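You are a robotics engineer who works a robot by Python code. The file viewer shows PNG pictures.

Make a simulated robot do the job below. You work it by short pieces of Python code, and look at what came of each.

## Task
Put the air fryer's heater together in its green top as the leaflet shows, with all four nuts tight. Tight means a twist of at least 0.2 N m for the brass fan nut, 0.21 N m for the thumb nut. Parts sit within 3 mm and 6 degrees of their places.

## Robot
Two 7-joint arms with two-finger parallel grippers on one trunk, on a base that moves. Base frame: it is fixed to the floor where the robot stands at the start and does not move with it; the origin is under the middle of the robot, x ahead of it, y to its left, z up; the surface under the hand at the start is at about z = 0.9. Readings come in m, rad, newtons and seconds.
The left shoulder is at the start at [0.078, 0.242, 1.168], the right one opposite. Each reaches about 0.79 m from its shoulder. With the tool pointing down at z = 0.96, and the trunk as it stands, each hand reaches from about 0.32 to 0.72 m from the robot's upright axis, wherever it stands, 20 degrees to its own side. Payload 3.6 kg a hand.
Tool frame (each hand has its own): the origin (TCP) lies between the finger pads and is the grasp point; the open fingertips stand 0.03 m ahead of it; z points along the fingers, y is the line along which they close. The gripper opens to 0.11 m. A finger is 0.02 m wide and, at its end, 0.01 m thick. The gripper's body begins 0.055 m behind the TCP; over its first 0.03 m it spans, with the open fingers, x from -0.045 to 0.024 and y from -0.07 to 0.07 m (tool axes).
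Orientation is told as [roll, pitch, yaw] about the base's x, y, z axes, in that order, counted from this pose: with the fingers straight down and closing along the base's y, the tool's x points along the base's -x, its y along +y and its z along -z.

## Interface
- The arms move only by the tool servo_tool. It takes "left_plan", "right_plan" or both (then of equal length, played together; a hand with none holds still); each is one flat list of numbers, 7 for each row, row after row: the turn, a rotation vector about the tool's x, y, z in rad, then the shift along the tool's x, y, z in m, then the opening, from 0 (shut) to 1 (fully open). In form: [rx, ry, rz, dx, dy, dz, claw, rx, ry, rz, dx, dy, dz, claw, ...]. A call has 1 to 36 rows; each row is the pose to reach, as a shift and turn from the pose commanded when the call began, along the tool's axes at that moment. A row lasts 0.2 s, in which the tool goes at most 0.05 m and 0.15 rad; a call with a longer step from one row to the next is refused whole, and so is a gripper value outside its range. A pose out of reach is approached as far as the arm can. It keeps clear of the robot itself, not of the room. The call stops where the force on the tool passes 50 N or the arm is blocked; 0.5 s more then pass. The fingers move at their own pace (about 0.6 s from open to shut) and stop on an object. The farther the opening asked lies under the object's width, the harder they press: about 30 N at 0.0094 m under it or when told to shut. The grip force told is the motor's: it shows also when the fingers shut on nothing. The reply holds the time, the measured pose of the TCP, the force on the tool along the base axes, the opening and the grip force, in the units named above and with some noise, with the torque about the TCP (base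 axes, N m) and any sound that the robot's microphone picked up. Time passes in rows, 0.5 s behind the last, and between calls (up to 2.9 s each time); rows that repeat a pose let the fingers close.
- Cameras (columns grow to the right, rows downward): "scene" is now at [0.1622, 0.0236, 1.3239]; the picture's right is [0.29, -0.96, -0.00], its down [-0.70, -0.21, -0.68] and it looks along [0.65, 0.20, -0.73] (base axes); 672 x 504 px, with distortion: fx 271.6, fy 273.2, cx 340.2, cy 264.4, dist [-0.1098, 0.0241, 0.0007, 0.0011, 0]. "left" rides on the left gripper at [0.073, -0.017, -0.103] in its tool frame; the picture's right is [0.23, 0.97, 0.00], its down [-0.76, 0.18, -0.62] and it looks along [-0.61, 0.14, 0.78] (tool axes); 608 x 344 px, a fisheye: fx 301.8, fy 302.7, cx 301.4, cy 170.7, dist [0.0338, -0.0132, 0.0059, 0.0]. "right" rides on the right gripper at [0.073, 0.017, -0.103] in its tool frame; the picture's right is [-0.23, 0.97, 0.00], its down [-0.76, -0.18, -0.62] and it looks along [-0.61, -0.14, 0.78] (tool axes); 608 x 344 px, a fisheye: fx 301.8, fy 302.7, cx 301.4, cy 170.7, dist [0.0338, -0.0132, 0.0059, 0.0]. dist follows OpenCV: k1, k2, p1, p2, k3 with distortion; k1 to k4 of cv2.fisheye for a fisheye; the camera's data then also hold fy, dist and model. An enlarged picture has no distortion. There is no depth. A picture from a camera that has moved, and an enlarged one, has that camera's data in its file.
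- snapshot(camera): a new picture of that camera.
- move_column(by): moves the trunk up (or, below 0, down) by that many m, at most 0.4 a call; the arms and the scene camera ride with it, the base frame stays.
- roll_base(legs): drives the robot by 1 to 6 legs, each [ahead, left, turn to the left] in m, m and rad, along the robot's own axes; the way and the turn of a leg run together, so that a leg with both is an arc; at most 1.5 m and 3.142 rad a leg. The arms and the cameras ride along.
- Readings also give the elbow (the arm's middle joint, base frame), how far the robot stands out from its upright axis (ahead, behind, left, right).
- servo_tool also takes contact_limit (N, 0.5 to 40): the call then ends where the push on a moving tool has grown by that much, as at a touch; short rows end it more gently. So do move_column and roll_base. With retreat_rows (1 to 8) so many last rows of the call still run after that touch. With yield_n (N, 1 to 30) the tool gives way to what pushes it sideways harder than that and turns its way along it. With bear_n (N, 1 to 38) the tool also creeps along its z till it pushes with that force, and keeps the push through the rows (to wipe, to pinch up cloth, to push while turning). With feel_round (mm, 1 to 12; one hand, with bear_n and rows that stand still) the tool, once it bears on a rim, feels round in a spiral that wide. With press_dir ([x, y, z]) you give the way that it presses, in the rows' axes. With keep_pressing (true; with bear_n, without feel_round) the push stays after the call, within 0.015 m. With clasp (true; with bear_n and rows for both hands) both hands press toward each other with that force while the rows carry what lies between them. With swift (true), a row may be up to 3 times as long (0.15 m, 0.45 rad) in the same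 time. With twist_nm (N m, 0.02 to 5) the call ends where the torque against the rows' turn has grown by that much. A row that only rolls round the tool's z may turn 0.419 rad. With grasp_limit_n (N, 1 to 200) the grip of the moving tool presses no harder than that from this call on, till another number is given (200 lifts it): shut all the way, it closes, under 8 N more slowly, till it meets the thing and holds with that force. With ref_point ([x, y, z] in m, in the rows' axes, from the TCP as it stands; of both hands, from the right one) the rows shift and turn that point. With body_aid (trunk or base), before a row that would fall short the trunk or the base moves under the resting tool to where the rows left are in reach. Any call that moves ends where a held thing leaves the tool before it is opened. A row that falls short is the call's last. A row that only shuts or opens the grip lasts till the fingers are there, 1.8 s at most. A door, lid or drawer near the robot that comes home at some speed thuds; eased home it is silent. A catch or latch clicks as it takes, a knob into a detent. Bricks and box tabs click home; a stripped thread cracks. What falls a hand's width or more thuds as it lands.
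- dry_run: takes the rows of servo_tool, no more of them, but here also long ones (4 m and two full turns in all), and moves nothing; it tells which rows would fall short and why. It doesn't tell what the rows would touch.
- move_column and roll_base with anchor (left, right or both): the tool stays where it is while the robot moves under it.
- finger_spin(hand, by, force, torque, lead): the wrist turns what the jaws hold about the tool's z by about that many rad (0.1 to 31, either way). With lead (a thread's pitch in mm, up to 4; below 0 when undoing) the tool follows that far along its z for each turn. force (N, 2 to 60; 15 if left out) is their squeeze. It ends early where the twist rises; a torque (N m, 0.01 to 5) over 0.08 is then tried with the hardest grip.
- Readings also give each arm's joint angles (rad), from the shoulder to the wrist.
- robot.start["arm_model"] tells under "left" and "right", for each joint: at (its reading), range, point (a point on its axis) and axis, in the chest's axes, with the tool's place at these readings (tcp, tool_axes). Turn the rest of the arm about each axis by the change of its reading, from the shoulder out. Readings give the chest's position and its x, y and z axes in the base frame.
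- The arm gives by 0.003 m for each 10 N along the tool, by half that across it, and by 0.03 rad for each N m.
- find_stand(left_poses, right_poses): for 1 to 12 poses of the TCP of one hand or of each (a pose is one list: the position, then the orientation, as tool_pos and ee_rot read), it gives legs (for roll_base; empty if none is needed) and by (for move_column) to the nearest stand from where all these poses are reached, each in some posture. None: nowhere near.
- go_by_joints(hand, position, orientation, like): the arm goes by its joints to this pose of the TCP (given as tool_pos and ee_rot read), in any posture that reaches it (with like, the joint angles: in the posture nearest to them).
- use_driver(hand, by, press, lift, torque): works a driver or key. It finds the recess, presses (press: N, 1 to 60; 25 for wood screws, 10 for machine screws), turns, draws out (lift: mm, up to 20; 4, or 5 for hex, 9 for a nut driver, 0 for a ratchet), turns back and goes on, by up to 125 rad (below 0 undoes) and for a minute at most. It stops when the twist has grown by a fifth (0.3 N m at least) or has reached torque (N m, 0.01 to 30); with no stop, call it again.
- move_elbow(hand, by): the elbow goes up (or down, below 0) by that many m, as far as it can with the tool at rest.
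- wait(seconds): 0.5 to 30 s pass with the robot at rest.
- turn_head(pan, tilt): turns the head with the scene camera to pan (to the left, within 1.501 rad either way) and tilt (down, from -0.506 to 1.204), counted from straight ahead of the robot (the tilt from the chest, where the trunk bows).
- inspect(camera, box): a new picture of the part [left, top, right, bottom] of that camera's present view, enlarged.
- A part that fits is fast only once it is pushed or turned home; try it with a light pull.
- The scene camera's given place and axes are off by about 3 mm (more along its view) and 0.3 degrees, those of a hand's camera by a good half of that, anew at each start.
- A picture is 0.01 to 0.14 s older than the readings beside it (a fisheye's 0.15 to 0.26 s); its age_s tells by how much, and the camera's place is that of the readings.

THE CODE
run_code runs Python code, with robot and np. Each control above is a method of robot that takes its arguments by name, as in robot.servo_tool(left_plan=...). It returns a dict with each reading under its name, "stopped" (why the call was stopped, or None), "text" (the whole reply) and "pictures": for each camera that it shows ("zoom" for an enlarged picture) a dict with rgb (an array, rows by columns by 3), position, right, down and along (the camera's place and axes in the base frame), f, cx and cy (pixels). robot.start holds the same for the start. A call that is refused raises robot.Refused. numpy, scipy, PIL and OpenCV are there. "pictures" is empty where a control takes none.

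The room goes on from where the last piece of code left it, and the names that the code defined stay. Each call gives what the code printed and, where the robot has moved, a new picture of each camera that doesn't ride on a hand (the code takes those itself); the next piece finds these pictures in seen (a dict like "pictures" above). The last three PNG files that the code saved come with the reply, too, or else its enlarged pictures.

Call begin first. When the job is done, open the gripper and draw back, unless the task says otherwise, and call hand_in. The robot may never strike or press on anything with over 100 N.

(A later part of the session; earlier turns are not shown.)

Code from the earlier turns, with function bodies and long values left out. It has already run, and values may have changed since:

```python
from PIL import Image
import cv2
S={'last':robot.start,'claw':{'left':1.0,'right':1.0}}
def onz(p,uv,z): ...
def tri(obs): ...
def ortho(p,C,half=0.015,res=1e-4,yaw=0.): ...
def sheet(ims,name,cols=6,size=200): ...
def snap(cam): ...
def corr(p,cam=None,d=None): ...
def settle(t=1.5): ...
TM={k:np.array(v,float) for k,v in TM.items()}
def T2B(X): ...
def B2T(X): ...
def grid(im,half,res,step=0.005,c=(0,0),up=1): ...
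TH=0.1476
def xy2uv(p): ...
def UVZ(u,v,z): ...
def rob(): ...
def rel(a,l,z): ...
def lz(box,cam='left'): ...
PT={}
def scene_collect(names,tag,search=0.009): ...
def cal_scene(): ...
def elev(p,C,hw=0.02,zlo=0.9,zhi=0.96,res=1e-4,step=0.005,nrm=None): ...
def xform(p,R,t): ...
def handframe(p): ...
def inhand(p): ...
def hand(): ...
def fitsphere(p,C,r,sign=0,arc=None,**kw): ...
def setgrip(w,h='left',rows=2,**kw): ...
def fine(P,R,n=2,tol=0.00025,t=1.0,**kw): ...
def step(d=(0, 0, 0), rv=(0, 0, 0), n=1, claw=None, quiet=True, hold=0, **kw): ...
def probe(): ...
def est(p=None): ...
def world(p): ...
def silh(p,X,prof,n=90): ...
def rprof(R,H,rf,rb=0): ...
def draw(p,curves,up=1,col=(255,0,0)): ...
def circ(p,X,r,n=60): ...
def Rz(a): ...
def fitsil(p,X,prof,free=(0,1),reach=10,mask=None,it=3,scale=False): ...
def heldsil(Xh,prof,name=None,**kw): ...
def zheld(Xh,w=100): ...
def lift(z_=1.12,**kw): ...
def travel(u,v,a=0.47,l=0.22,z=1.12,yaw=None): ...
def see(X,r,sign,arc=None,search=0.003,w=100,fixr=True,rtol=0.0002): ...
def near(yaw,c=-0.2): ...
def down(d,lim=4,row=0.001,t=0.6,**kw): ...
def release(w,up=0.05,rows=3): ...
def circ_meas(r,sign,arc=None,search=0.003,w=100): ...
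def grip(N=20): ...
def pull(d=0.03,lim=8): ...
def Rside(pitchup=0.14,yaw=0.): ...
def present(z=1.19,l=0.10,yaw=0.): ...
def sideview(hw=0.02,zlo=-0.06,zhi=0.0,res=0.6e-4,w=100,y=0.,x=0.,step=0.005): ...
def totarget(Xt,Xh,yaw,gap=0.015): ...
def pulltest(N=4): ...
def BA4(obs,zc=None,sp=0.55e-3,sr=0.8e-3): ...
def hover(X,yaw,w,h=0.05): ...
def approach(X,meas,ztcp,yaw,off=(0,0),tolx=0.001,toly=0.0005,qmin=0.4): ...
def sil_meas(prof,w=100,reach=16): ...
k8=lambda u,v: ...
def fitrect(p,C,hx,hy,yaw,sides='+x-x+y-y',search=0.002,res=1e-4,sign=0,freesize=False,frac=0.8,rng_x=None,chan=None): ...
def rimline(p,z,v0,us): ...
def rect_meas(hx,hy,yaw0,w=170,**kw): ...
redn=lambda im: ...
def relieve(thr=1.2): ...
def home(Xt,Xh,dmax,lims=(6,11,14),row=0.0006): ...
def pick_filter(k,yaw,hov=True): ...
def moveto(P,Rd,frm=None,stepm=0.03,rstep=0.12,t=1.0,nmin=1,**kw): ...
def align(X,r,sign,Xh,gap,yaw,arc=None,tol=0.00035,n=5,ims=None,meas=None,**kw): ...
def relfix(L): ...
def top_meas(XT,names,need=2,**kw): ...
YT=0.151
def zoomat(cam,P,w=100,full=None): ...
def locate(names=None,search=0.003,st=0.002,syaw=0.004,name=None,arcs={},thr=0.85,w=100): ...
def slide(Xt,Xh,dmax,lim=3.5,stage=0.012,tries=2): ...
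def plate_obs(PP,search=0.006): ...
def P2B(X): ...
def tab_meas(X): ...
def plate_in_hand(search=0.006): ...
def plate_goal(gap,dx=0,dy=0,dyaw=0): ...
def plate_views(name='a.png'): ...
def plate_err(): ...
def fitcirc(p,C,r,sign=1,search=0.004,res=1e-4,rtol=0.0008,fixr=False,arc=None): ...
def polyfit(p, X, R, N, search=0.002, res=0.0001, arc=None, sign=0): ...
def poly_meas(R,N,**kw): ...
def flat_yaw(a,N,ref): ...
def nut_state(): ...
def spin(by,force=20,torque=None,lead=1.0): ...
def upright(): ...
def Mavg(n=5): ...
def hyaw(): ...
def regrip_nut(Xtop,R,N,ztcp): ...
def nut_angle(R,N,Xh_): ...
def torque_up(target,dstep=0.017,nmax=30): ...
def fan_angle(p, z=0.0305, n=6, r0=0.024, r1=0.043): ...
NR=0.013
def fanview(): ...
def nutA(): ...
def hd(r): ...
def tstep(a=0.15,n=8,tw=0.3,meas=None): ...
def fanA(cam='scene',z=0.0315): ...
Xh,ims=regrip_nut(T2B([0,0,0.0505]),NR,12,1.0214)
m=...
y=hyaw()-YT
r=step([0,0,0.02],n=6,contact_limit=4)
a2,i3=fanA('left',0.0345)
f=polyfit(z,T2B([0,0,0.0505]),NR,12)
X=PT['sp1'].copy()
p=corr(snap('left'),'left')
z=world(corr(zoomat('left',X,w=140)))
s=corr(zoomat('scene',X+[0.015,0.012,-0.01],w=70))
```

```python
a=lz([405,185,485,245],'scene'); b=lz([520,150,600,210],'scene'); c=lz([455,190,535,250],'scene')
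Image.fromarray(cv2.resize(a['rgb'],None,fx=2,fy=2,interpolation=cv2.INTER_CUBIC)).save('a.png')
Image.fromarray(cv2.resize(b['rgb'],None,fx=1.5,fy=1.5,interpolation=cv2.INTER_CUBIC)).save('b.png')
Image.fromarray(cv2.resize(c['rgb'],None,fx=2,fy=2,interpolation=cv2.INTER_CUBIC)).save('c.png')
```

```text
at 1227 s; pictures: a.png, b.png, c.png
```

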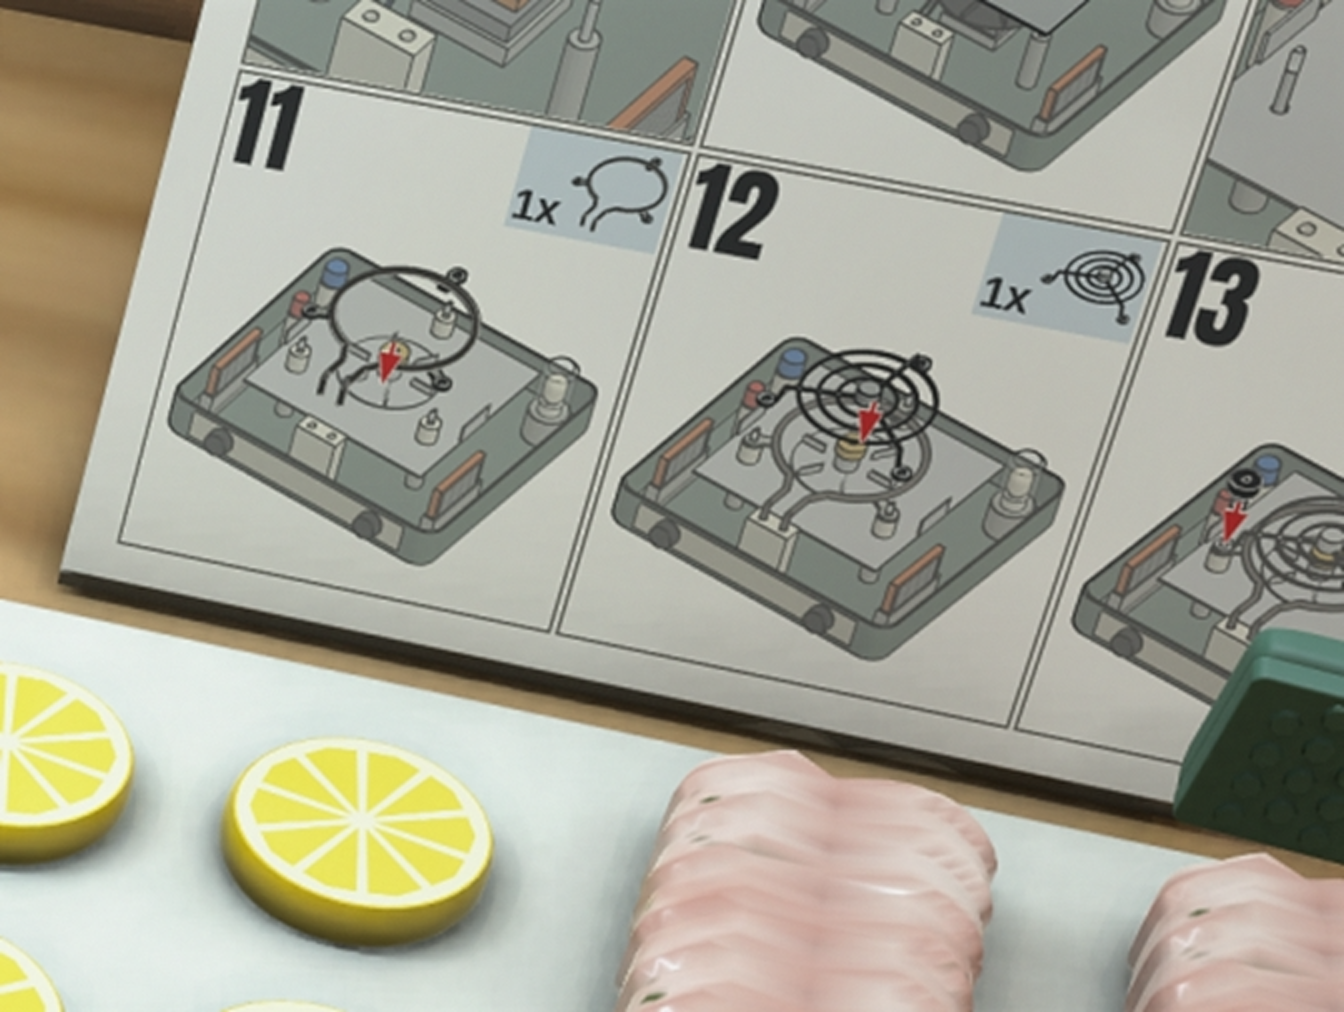

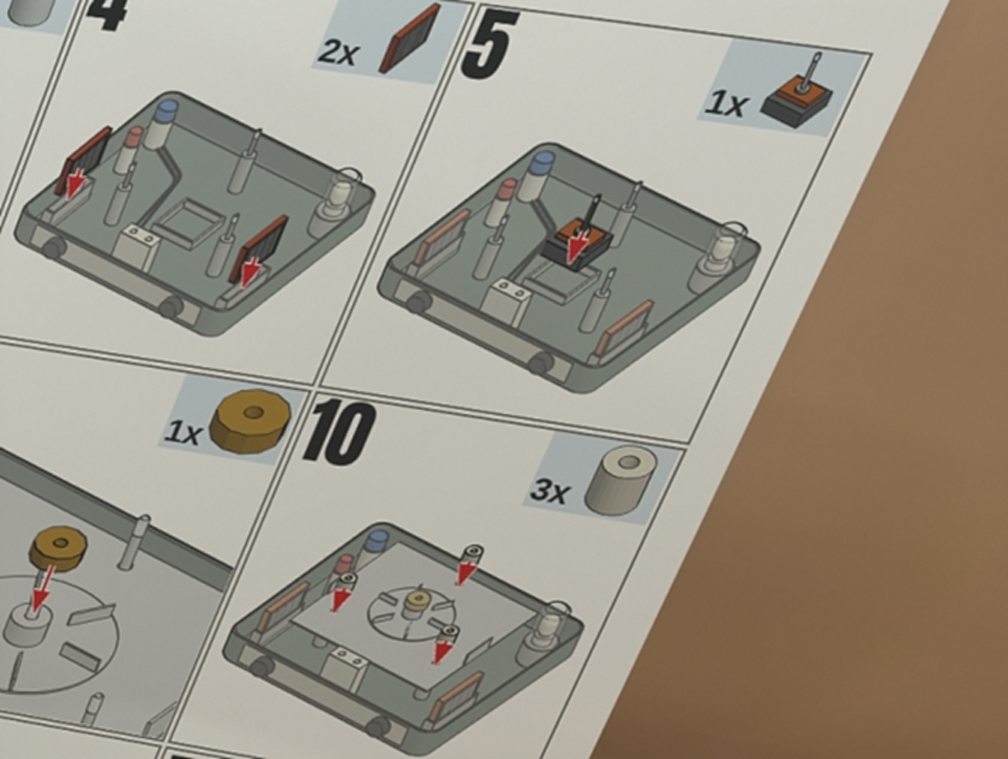

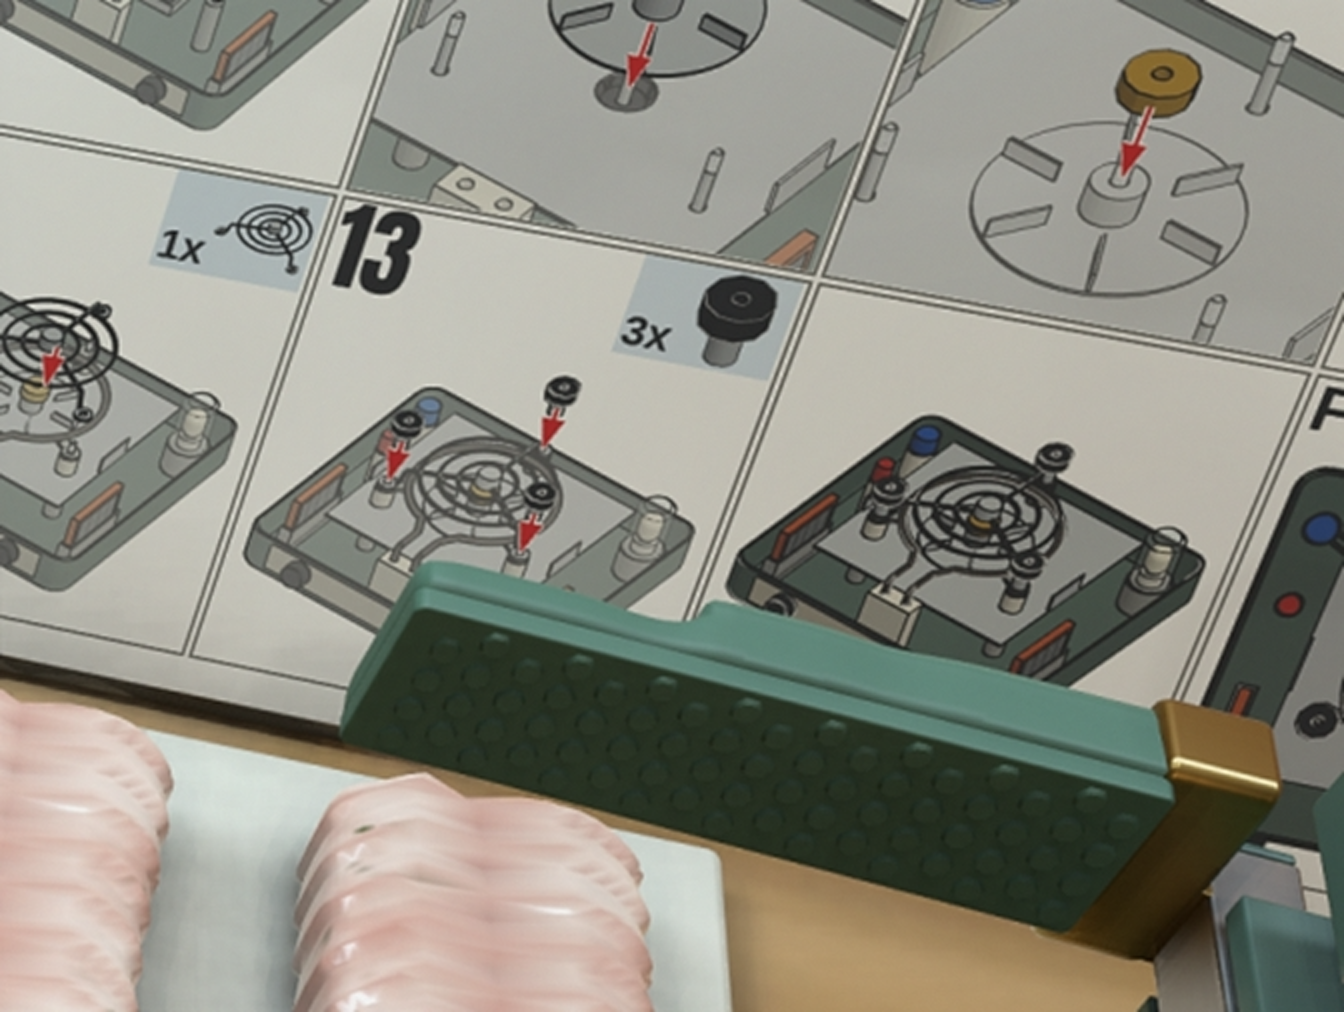

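```python
X=PT['sp1'].copy()
f1=fitcirc(z,X,0.0095,-1,search=0.003,rtol=0.0004); f2=fitcirc(s,X,0.0095,-1,search=0.005,rtol=0.0004)
Xs,e=tri([(z,f1['uv']),(s,f2['uv'])]); print(Xs,e,f1['r'],f1['score'],f2['r'],f2['score'])
fh=fitcirc(z,f1['X'],0.0035,1,search=0.001,rtol=0.0004); print('hole',fh['r'],fh['X']-f1['X'])
SPm=circ_meas(0.00355,1,search=0.003)
X=onz(z,f1['uv'],0.9295)
Xh,ims=approach(X,SPm,0.947,TH,tolx=0.0008,toly=0.0005,qmin=0.6)
sheet([f1['vis'],f2['vis']]+ims,'a.png',size=250)
```

```text
[ 0.5306974  -0.23377075  0.9338241 ] [0.12, 0.12] 0.009465789100786038 0.9793835212659237 0.009433137176133087 0.9739924987663695
hole 0.003572515248271327 [-1.62474276e-05 -3.18509106e-05  0.00000000e+00]
 approach err [  1.17   3.02 -43.56] q 1.00
 approach err [-0.65  0.65  0.95] q 0.70
 approach err [-0.18 -0.38  0.63] q 0.71
part top in hand [ -0.21  -0.29 -16.87] uv [ 0.4915 -0.3081]
at 1232 s; pictures: scene, a.png
```

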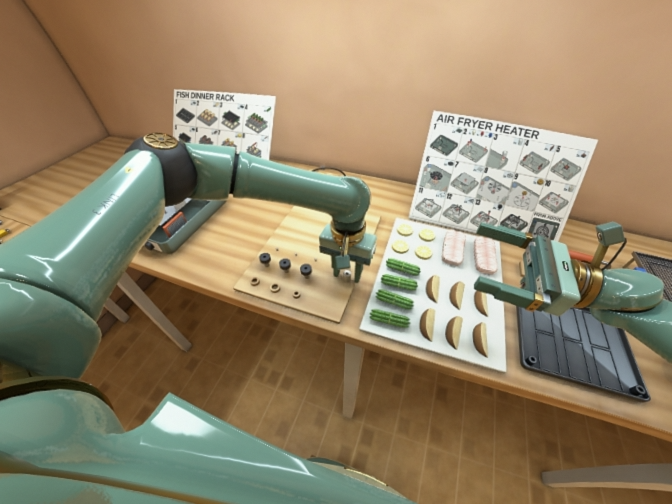

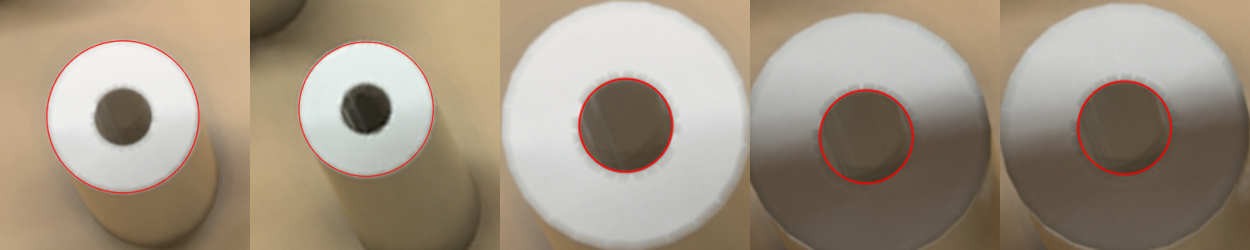

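```python
grip(20); pull(0.02); lift(1.12); present()
sv=sideview(0.02,-0.05,-0.005,0.6e-4)
zp=zheld([0,0,-0.017]); f=fitcirc(zp,[0,0,-0.017],0.00355,1,search=0.003,rtol=0.0003); print(f['X'],f['r'],f['score'])
sheet([sv,f['vis']],'a.png',cols=2,size=650)
```

```text
grip w 0.0178 N 18.0 F [0.5, 0.04, 1.48] M [0.04, -0.03, 0.03]
lift None [] w 0.0178 F [-0.03, -0.09, 0.01] M [-0.01, -0.01, 0.0]
[-1.00072253e-04  7.89864644e-05 -1.70000000e-02] 0.0036406882557829677 0.9657861814249039
at 1241 s; pictures: scene, a.png
```

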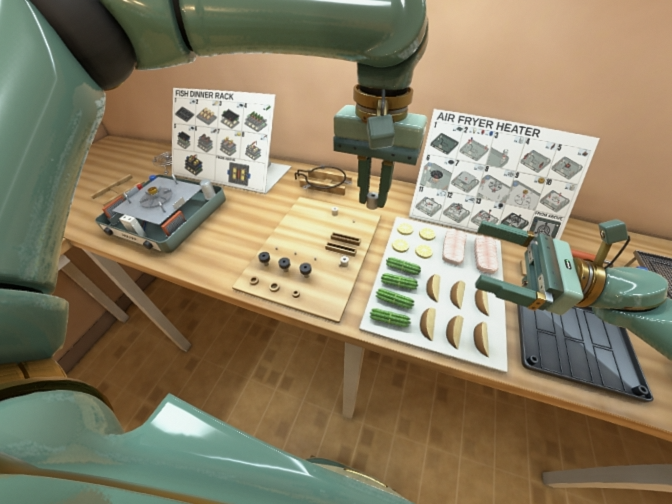

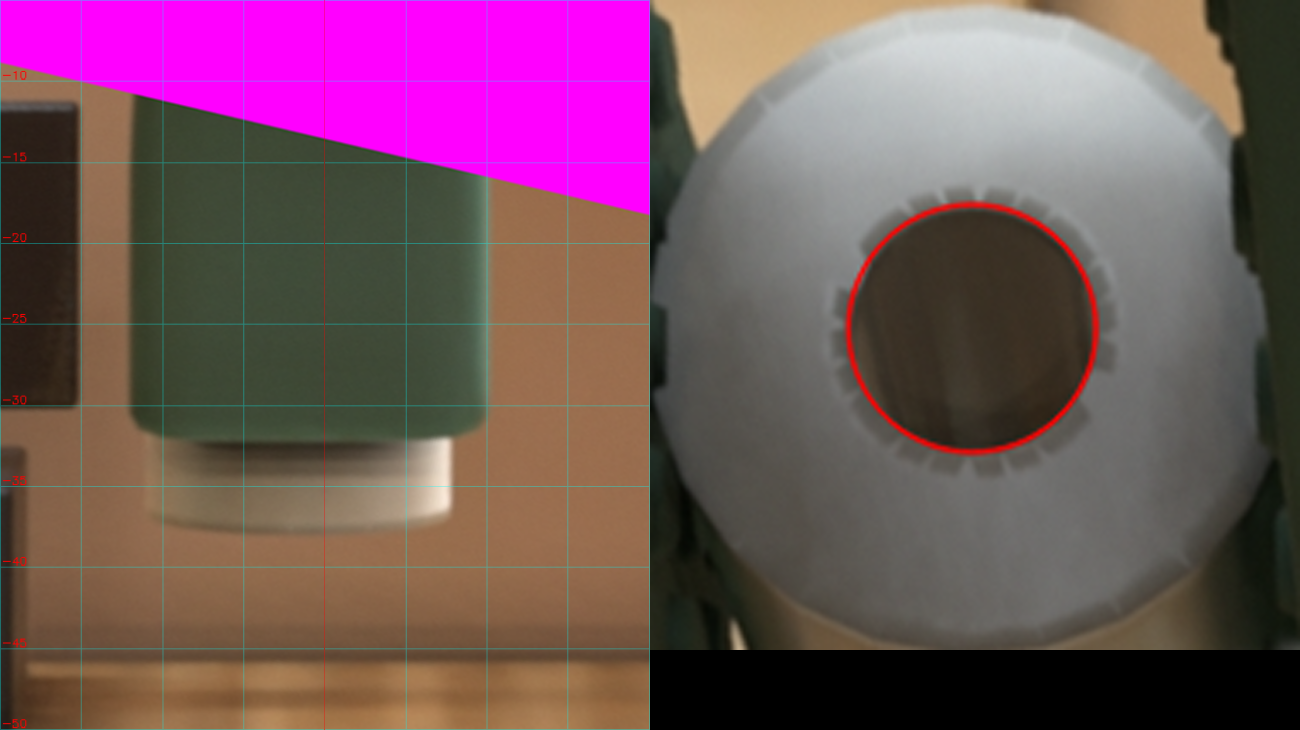

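```python
print(S['side']['position'])
XhS=np.array([-0.0006,0.0,-0.036])
travel(0.045,0.10,z=1.14,yaw=TH)
def relocate(z=0.15,x=-0.02):
    moveto(T2B([x,0,z]),Rz(YT),t=1.5)
    L=locate(['tipL','tipR','tL','tR','blue','red','tipB'],search=0.006,st=0.005,syaw=0.01,thr=0.6)
    return L
L=relocate(0.17,-0.04)
p=corr(snap('left'),'left'); Image.fromarray(cv2.resize(p['rgb'],None,fx=2,fy=2,interpolation=cv2.INTER_CUBIC)).save('b.png')
sheet(S['lims'],'a.png',size=200,cols=7)
```

```text
[ 0.00069834 -0.30905973  0.0041799 ]
drive -> [0.0489 0.0982] 0.147 stands out [0.528, 0.314, 0.509, 0.547]
left pos [0.4636, 0.3899, 1.1414] rot [0.005, 0.002, 0.152] F [-0.2, 0.0, 0.0] M [-0.01, -0.03, -0.01] w 0.0178 gf 17.3
locate ['tipL', 'tipR'] t [0.4835 0.3913 0.9486] shift mm [0.41 0.65 0.1 ] sdz 0.13 tilt/yaw mrad [ 0.   0.  -0.5] maxres 0.00
at 1249 s; pictures: scene, b.png, a.png
```

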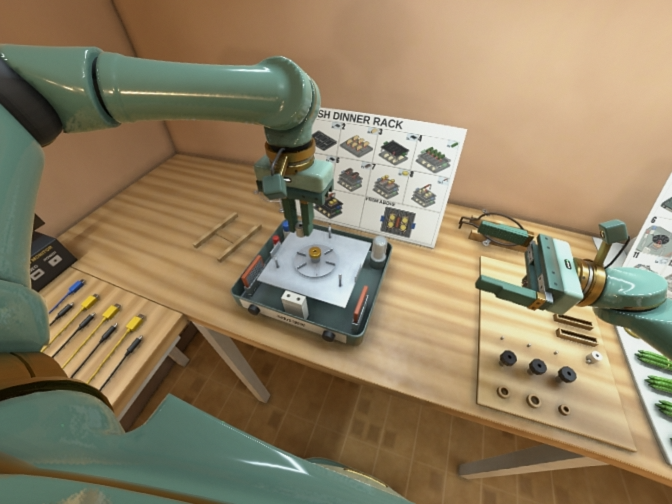

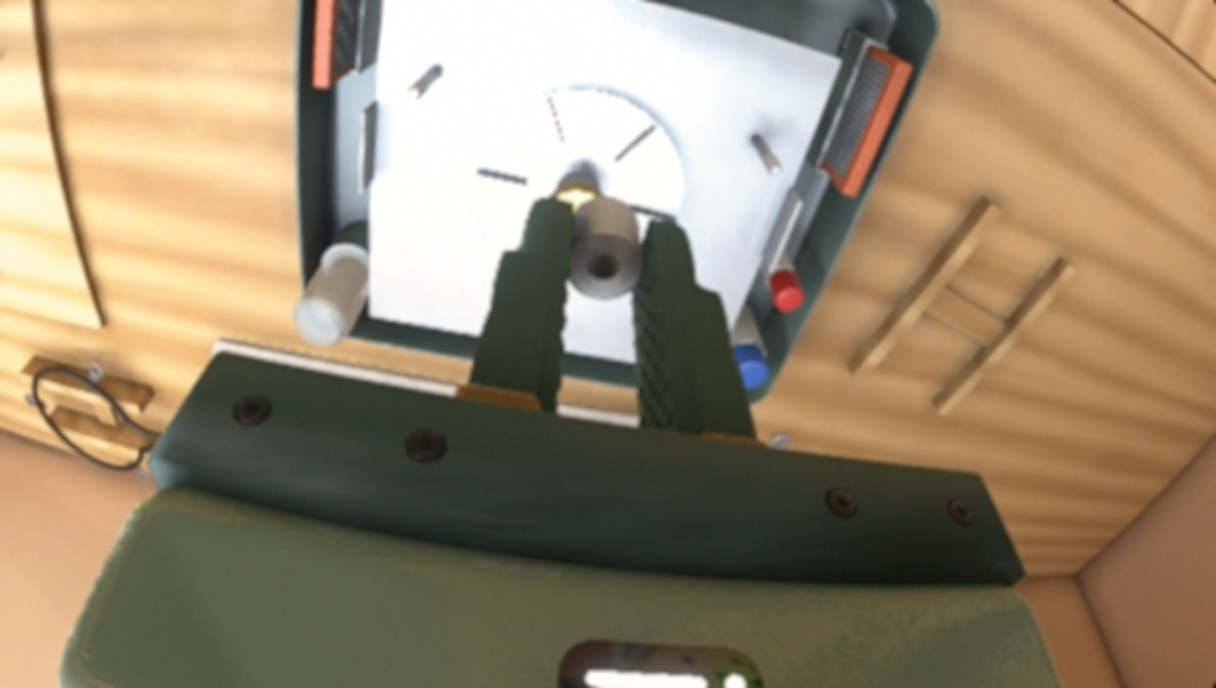

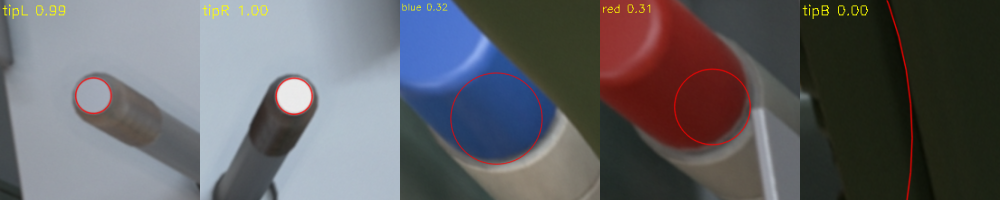

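```python
def over_post(k,Xh,yaw,gap=0.03,tol=0.0003):
    Xt=T2B(TM[k]); ims=[]
    moveto(np.r_[(Xt-Rz(yaw)@Xh)[:2],max(1.10,est()[1][2]-0.02)],Rz(yaw),t=0)
    moveto(Xt+[0,0,gap]-Rz(yaw)@Xh,Rz(yaw),t=1.2,stepm=0.012)
    f=align(Xt,0.002,0,Xh,gap,yaw,tol=tol,n=5,ims=ims,search=0.0025)
    print('ok',f['ok'],'tip in T',(B2T(f['X'])*1e3).round(1)); return f,ims
f,ims=over_post('tipB',XhS,YT)
sheet(ims+[f['pic']['rgb']],'a.png',size=280)
```

```text
align err mm [ 0.12  1.02 -0.17] score 0.60 tilt [3. 2. 1.]
 align err mm [-0.24  0.11 -0.22] score 0.59 tilt [ 3.  2. -0.]
ok True tip in T [85.8  0.3 52. ]
at 1254 s; pictures: scene, a.png
```

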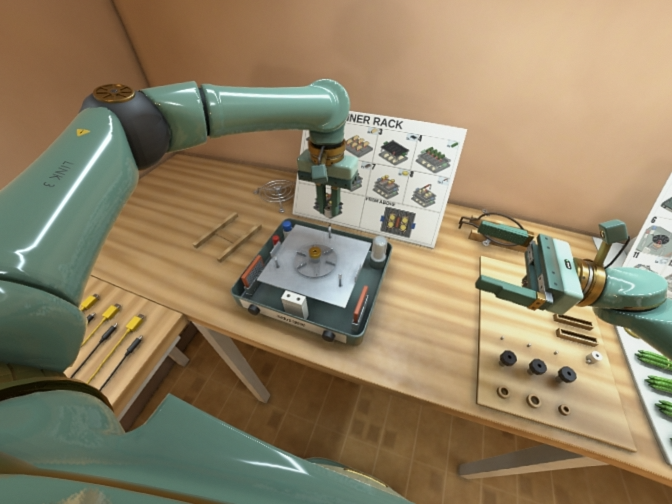

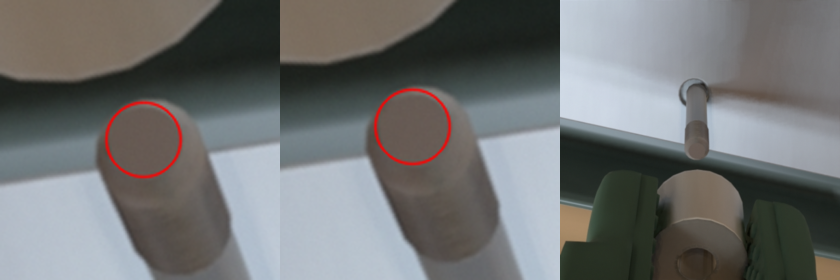

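```python
Xt=f['X']
r=down(0.026,lim=3,row=0.003); Rh,th=est(); print('off',((Xt-(th+Rh@XhS))@Rh*1e3).round(2))
dep=slide(Xt,XhS,0.0368,lim=3,stage=0.014); print(dep)
z1=corr(zoomat('left',T2B([0.085,0,0.03]),w=110)); s=corr(zoomat('scene',T2B([0.085,0,0.03]),w=60)); sheet([z1['rgb'],s['rgb']],'a.png',size=500)
```

```text
down: stop= None [] | z 1.0409 F [-0.08, -0.06, -0.01] M [-0.03, 0.0, 0.02] w 0.0178
off [ 0.54  0.32 -4.37]
down: stop= None [] | z 1.0259 F [0.33, 1.16, 0.22] M [0.03, 0.02, 0.02] w 0.0178
 depth 0.0106
 relieve [0.3 1.2 0. ] -> [0.36, 2.03, -0.33]
down: stop= stopped in row 5 (left hand): the force on the tool changed by as much as was asked; the commanded pose now lies on the row's line, as far along as the tool got [] | z 1.0227 F [-0.08, -0.02, -0.26] M [0.02, -0.02, -0.01] w 0.0178
 depth 0.0138
down: stop= None [] | z 1.01 F [0.31, -0.02, -0.13] M [-0.01, -0.01, -0.03] w 0.0178
 depth 0.0265
down: stop= stopped in row 13 (left hand): the force on the tool changed by as much as was asked; the commanded pose now lies on the row's line, as far along as the tool got [] | z 1.0001 F [0.06, -0.06, 0.73] M [-0.01, 0.03, 0.0] w 0.0178
 depth 0.0364
0.03641719431760615
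at 1271 s; pictures: scene, a.png
```

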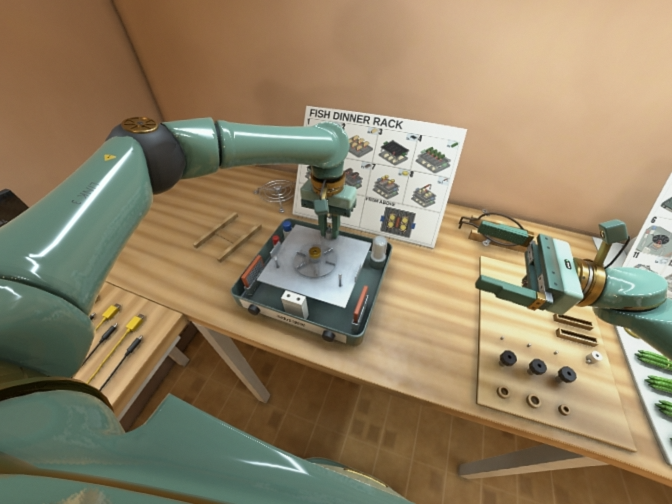

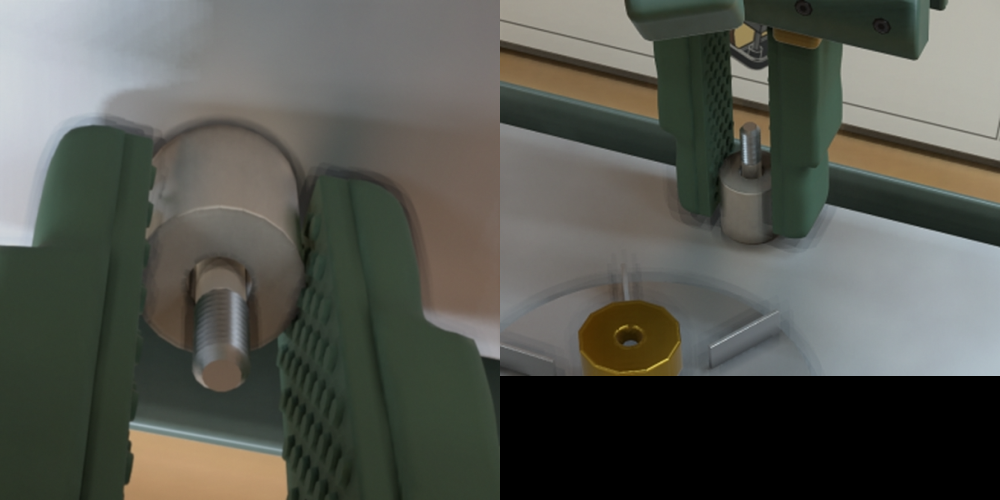

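```python
release(0.032,up=0.06); lift(1.14)
travel(0.0,-0.44,z=1.14,yaw=TH)
X=PT['sp2'].copy(); X[2]=0.9305; yw=TH-0.45
hover(X,yw,0.034,h=0.06)
z=world(corr(zoomat('left',X,w=140))); f1=fitcirc(z,X,0.0095,-1,search=0.005,rtol=0.0004); print(f1['r'],f1['score'])
i1=grid(ortho(z,f1['X']*[1,1,0]+[0,0,0.923],0.035,1.5e-4,yaw=yw),0.035,1.5e-4,step=0.01)
sheet([i1,f1['vis']],'a.png',size=500)
```

```text
released None 0.0317 []
drive -> [ 0.0023 -0.4429] 0.144 stands out [0.528, 0.315, 0.509, 0.547]
left pos [0.5011, -0.154, 1.1416] rot [0.004, 0.0, 0.148] F [0.5, 0.1, 0.0] M [0.04, 0.0, -0.01] w 0.0317 gf 0.0
0.00915062399828055 0.8360262618863604
at 1285 s; pictures: scene, a.png
```

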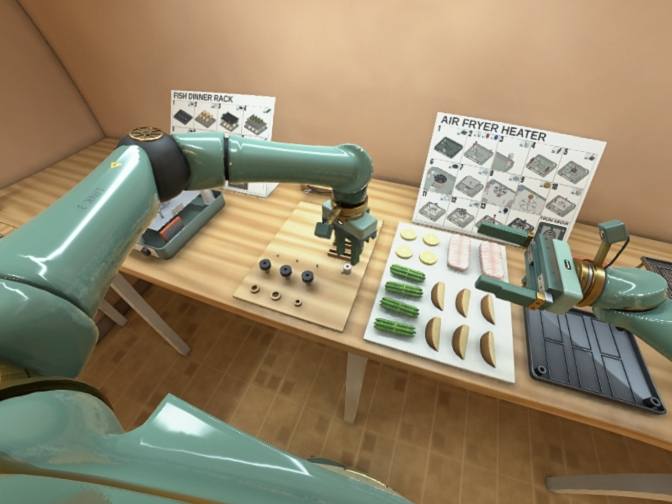

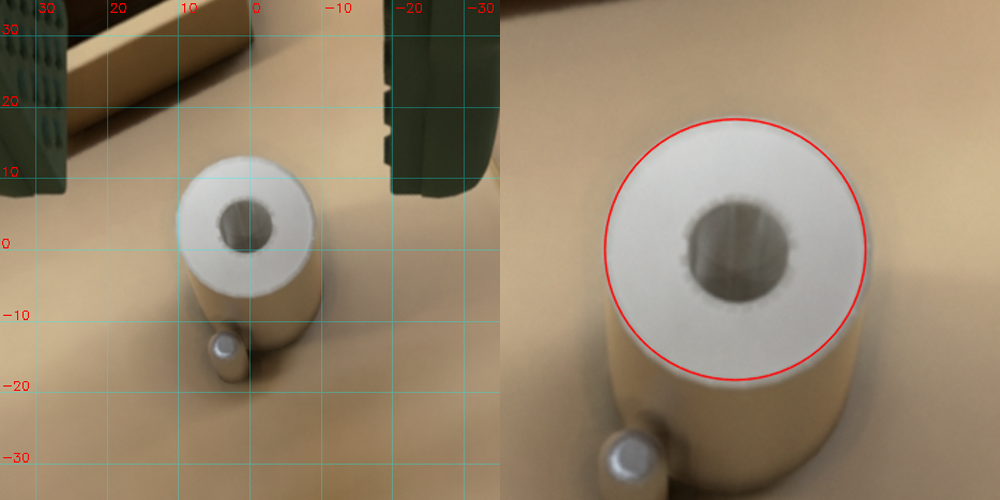

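```python
yw=TH-0.35; X=f1['X'].copy()
moveto(X+[0,0,0.045],Rz(yw),t=1.2,claw=0.028/0.11)
Xh,ims=approach(X,SPm,0.947,yw,tolx=0.0008,toly=0.0005,qmin=0.6)
if Xh is not None:
    grip(20); r=pull(0.02); lift(1.12); present()
    sv=sideview(0.02,-0.05,-0.02,0.6e-4); print(S['side']['position'])
    zp=zheld([0,0,-0.016]); f=fitcirc(zp,[0,0,-0.016],0.00355,1,search=0.003,rtol=0.0003); print(f['X'],f['r'],f['score'])
    sheet([sv,f['vis']],'a.png',cols=2,size=650)
```

```text
approach err [  0.33  -0.81 -27.42] q 0.89
 approach err [-0.42  1.12 -0.31] q 0.74
 approach err [-0.3   0.2   0.29] q 0.70
part top in hand [ -0.3    0.26 -16.21] uv [ 0.5298 -0.2892]
grip w 0.0176 N 17.4 F [-0.77, 0.57, 1.35] M [0.02, 0.05, 0.02]
lift None [] w 0.0176 F [0.04, -0.26, -0.11] M [0.01, 0.0, -0.01]
[-0.00077826 -0.30933384  0.00612371]
[-0.00130575 -0.00018163 -0.016     ] 0.003593532180280913 0.9721434325189237
at 1300 s; pictures: scene, a.png
```

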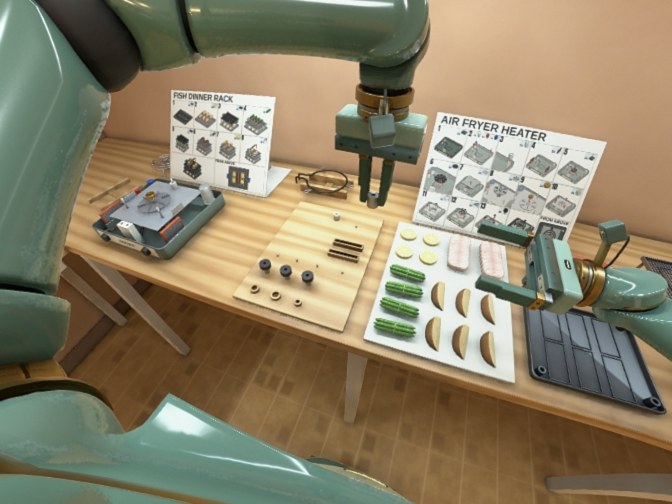

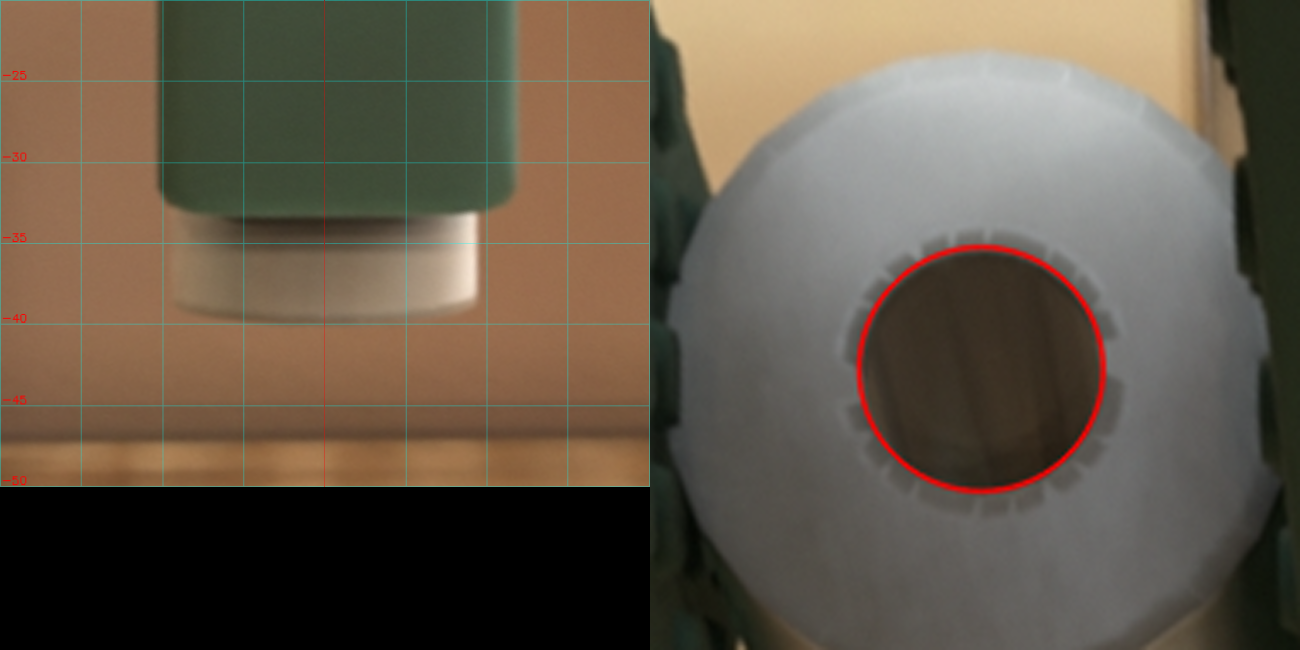

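```python
XhS=np.array([-0.00085,-0.0001,-0.0366])
travel(0.0,0.08,z=1.14,yaw=TH)
f,ims=over_post('tipR',XhS,YT)
sheet(ims+[f['pic']['rgb']],'a.png',size=280)
```

```text
drive -> [-0.0061  0.0727] 0.155 stands out [0.528, 0.314, 0.51, 0.548]
left pos [0.418, 0.3599, 1.1376] rot [-0.006, -0.001, 0.159] F [0.1, 0.0, -0.6] M [0.01, -0.01, -0.03] w 0.0176 gf 17.7
 align err mm [ 0.23 -0.96 -0.27] score 1.00 tilt [2. 2. 1.]
 align err mm [-0.35 -0.88  0.53] score 1.00 tilt [2. 2. 1.]
 align err mm [ 0.16  0.58 -0.98] score 1.00 tilt [3. 2. 0.]
 align err mm [-0.02 -0.36 -0.45] score 1.00 tilt [ 3.  1. -0.]
 align err mm [-0.02 -0.34 -0.45] score 1.00 tilt [ 3.  1. -0.]
 align err mm [ 0.02  0.89 -0.84] score 1.00 tilt [2. 1. 0.]
ok False tip in T [-40.8 -73.8  52. ]
at 1316 s; pictures: scene, a.png
```

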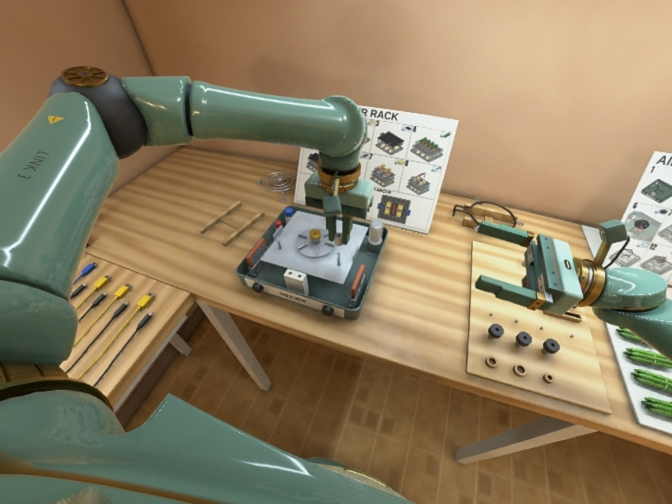

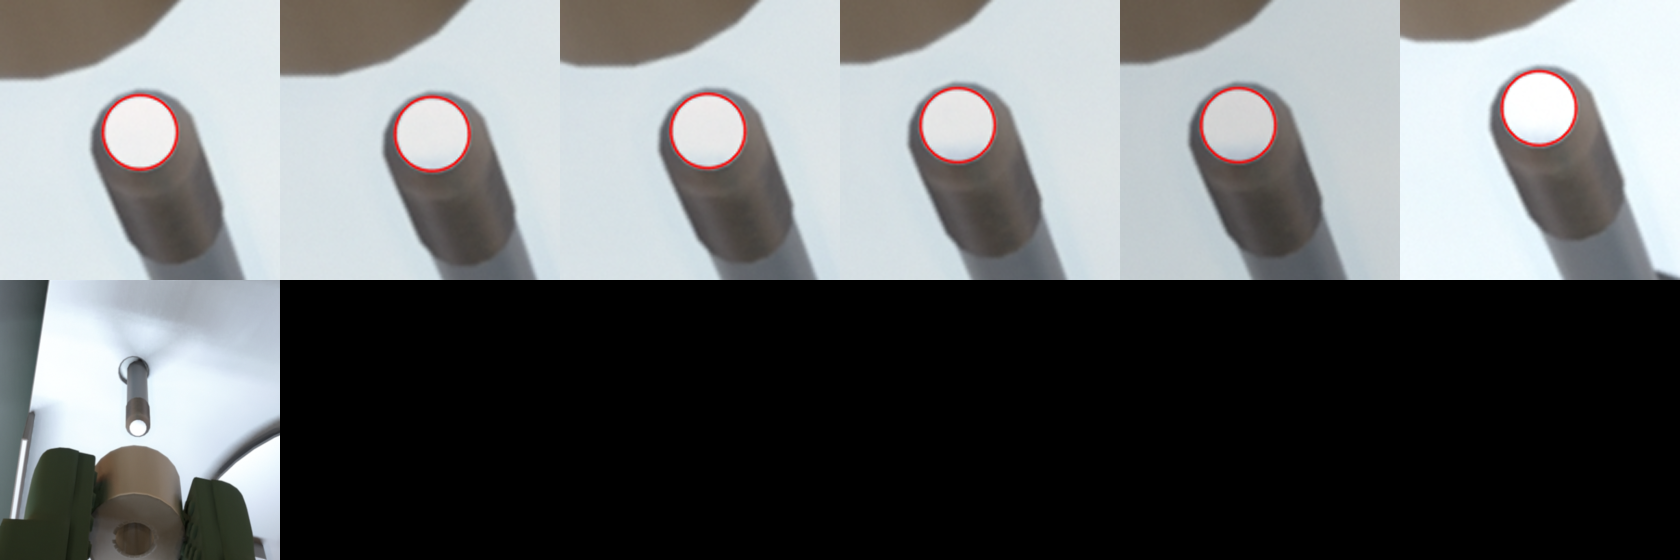

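```python
def lower_on(Xt,Xh,gap0=0.004,corr_=0.0007):
    Rh,th=est(); g=(th+Rh@Xh-Xt)[2]
    e=(Xt-(th+Rh@Xh))@Rh
    r=step([e[0]*0.5,e[1]*0.5,-(g-gap0)],n=int(np.ceil((g-gap0)/0.003)),contact_limit=3); settle(0.8)
    Rh,th=est(); e=(Xt-(th+Rh@Xh))@Rh; print('off',(e*1e3).round(2),r['stopped'])
    if np.linalg.norm(e[:2])>corr_ and not r['stopped']:
        step([e[0]*0.6,e[1]*0.6,-0.001],n=2,contact_limit=3); settle(0.6); Rh,th=est(); print('off',((Xt-(th+Rh@Xh))@Rh*1e3).round(2))
Xt=f['X']; lower_on(Xt,XhS)
dep=slide(Xt,XhS,0.0368,lim=3,stage=0.014); print(dep)
k='tipR'; z1=corr(zoomat('left',T2B(TM[k]-[0,0,0.022]),w=110)); s=corr(zoomat('scene',T2B(TM[k]-[0,0,0.022]),w=60)); sheet([z1['rgb'],s['rgb']],'a.png',size=500)
```

```text
off [ 0.32  0.82 -3.  ] None
off [ 0.69  0.4  -2.17]
down: stop= None [] | z 1.0248 F [0.05, -0.07, -0.27] M [0.04, -0.03, 0.04] w 0.0176
 depth 0.0123
down: stop= None [] | z 1.0118 F [-0.15, 0.21, -0.2] M [-0.03, 0.03, 0.0] w 0.0176
 depth 0.0253
down: stop= stopped in row 14 (left hand): the force on the tool changed by as much as was asked; the commanded pose now lies on the row's line, as far along as the tool got [] | z 1.0009 F [0.18, -0.14, 1.36] M [0.01, -0.02, 0.03] w 0.0176
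 depth 0.0362
0.036172267207951414
at 1332 s; pictures: scene, a.png
```

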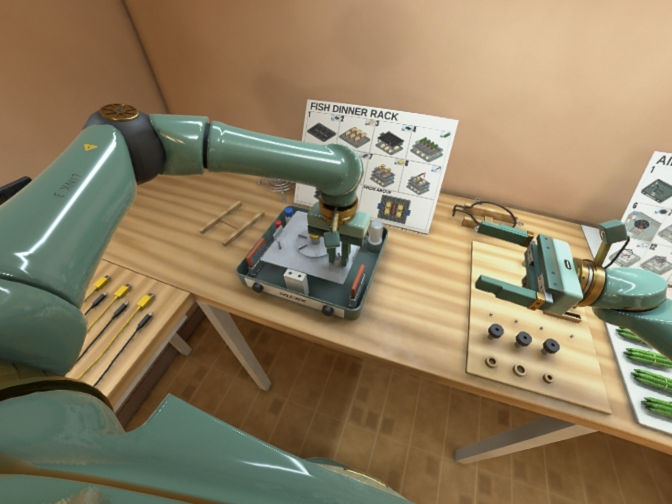

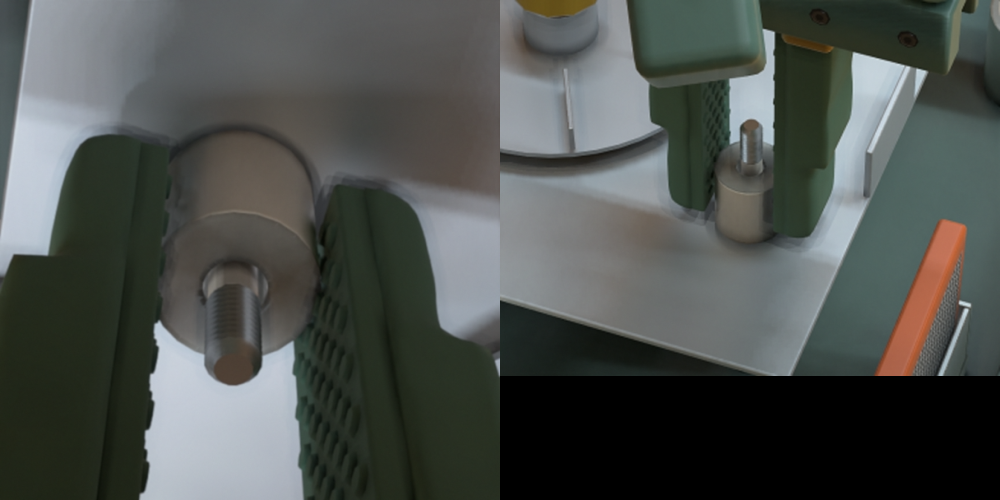

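```python
release(0.029,up=0.06); lift(1.14)
travel(0.05,-0.33,z=1.14,yaw=TH)
X=PT['sp3'].copy(); X[2]=0.9305; yw=TH
hover(X,yw,0.034,h=0.06)
z=world(corr(zoomat('left',X,w=140))); f1=fitcirc(z,X,0.0095,-1,search=0.005,rtol=0.0004); print(f1['r'],f1['score'])
i1=grid(ortho(z,f1['X']*[1,1,0]+[0,0,0.923],0.035,1.5e-4,yaw=yw),0.035,1.5e-4,step=0.01)
sheet([i1,f1['vis']],'a.png',size=500)
```

```text
released None 0.0287 []
drive -> [ 0.0502 -0.3358] 0.147 stands out [0.528, 0.309, 0.512, 0.547]
left pos [0.5275, -0.0378, 1.1404] rot [0.002, 0.002, 0.147] F [-0.7, -0.5, 0.7] M [0.03, -0.03, -0.02] w 0.0287 gf 0.0
!! off by 0.0105 [0.7167, -0.0873, 1.0829] [1.709, -0.065, -1.808, 0.213, 2.429, -1.911, 0.888]
!! off by 0.0787 [0.7174, -0.0873, 1.0686] [1.693, -0.068, -1.868, 0.211, 2.464, -1.869, 0.866]
0.009459217858435514 0.9952012785543582
at 1345 s; pictures: scene, a.png
```

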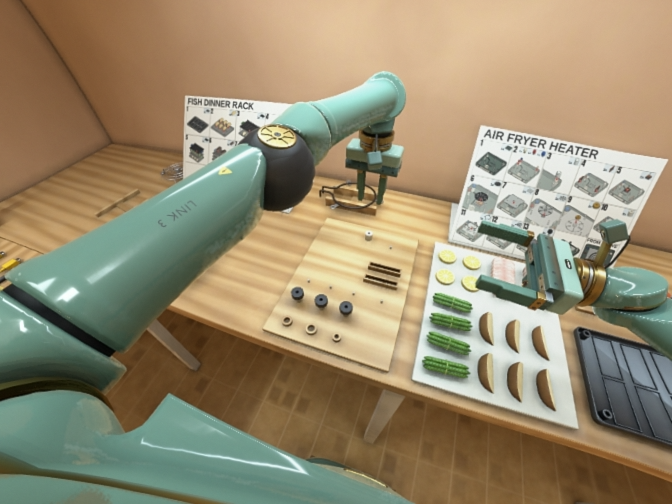

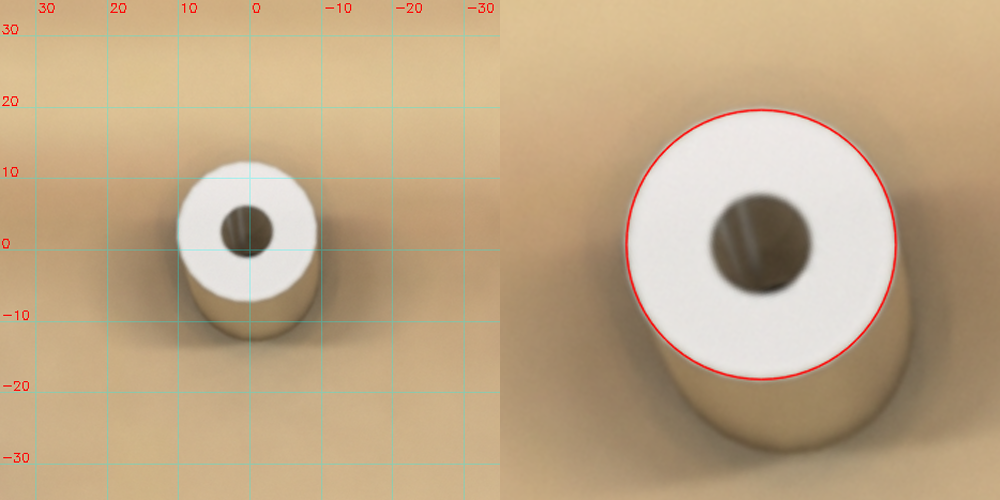

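```python
PT['sp3']=f1['X'].copy()
moveto(rel(0.5,0.25,1.13),Rz(TH),t=1)
print(S['last']['left_joint angles'])
s=corr(zoomat('scene',UVZ(0.83,-0.10,0.935),w=100)); H1=s
Image.fromarray(cv2.resize(s['rgb'],None,fx=1.8,fy=1.8,interpolation=cv2.INTER_CUBIC)).save('a.png')
C=UVZ(0.83,-0.10,0.94); Image.fromarray(grid(ortho(s,C,0.12,3e-4,yaw=TH),0.12,3e-4,step=0.02,c=xy2uv(C))).save('b.png')
for P in (UVZ(0.7054,-0.1957,0.947),UVZ(0.80,-0.10,0.96),UVZ(0.83,-0.10,0.96),UVZ(0.775,0.56,0.96)):
    r=robot.find_stand(left_poses=[[float(v) for v in P]+[0,0,TH],[float(v) for v in P+[0,0,0.08]]+[0,0,TH]]); print(xy2uv(P).round(3),r['text'])
```

```text
[2.019, 0.775, -1.866, 1.639, 2.398, -1.836, 1.4]
[ 0.705 -0.196] legs: [[0.0, 0.0, -0.524]]
by: -0.1
[ 0.8 -0.1] legs: [[0.075, 0.075, 0.0], [0.0, 0.0, -0.524]]
by: -0.1
[ 0.83 -0.1 ] legs: [[0.075, 0.075, 0.0], [0.0, 0.0, -1.047]]
by: 0.0
[0.775 0.56 ] legs: [[0.225, 0.525, 0.0]]
by: 0.0
at 1348 s; pictures: scene, a.png, b.png
```

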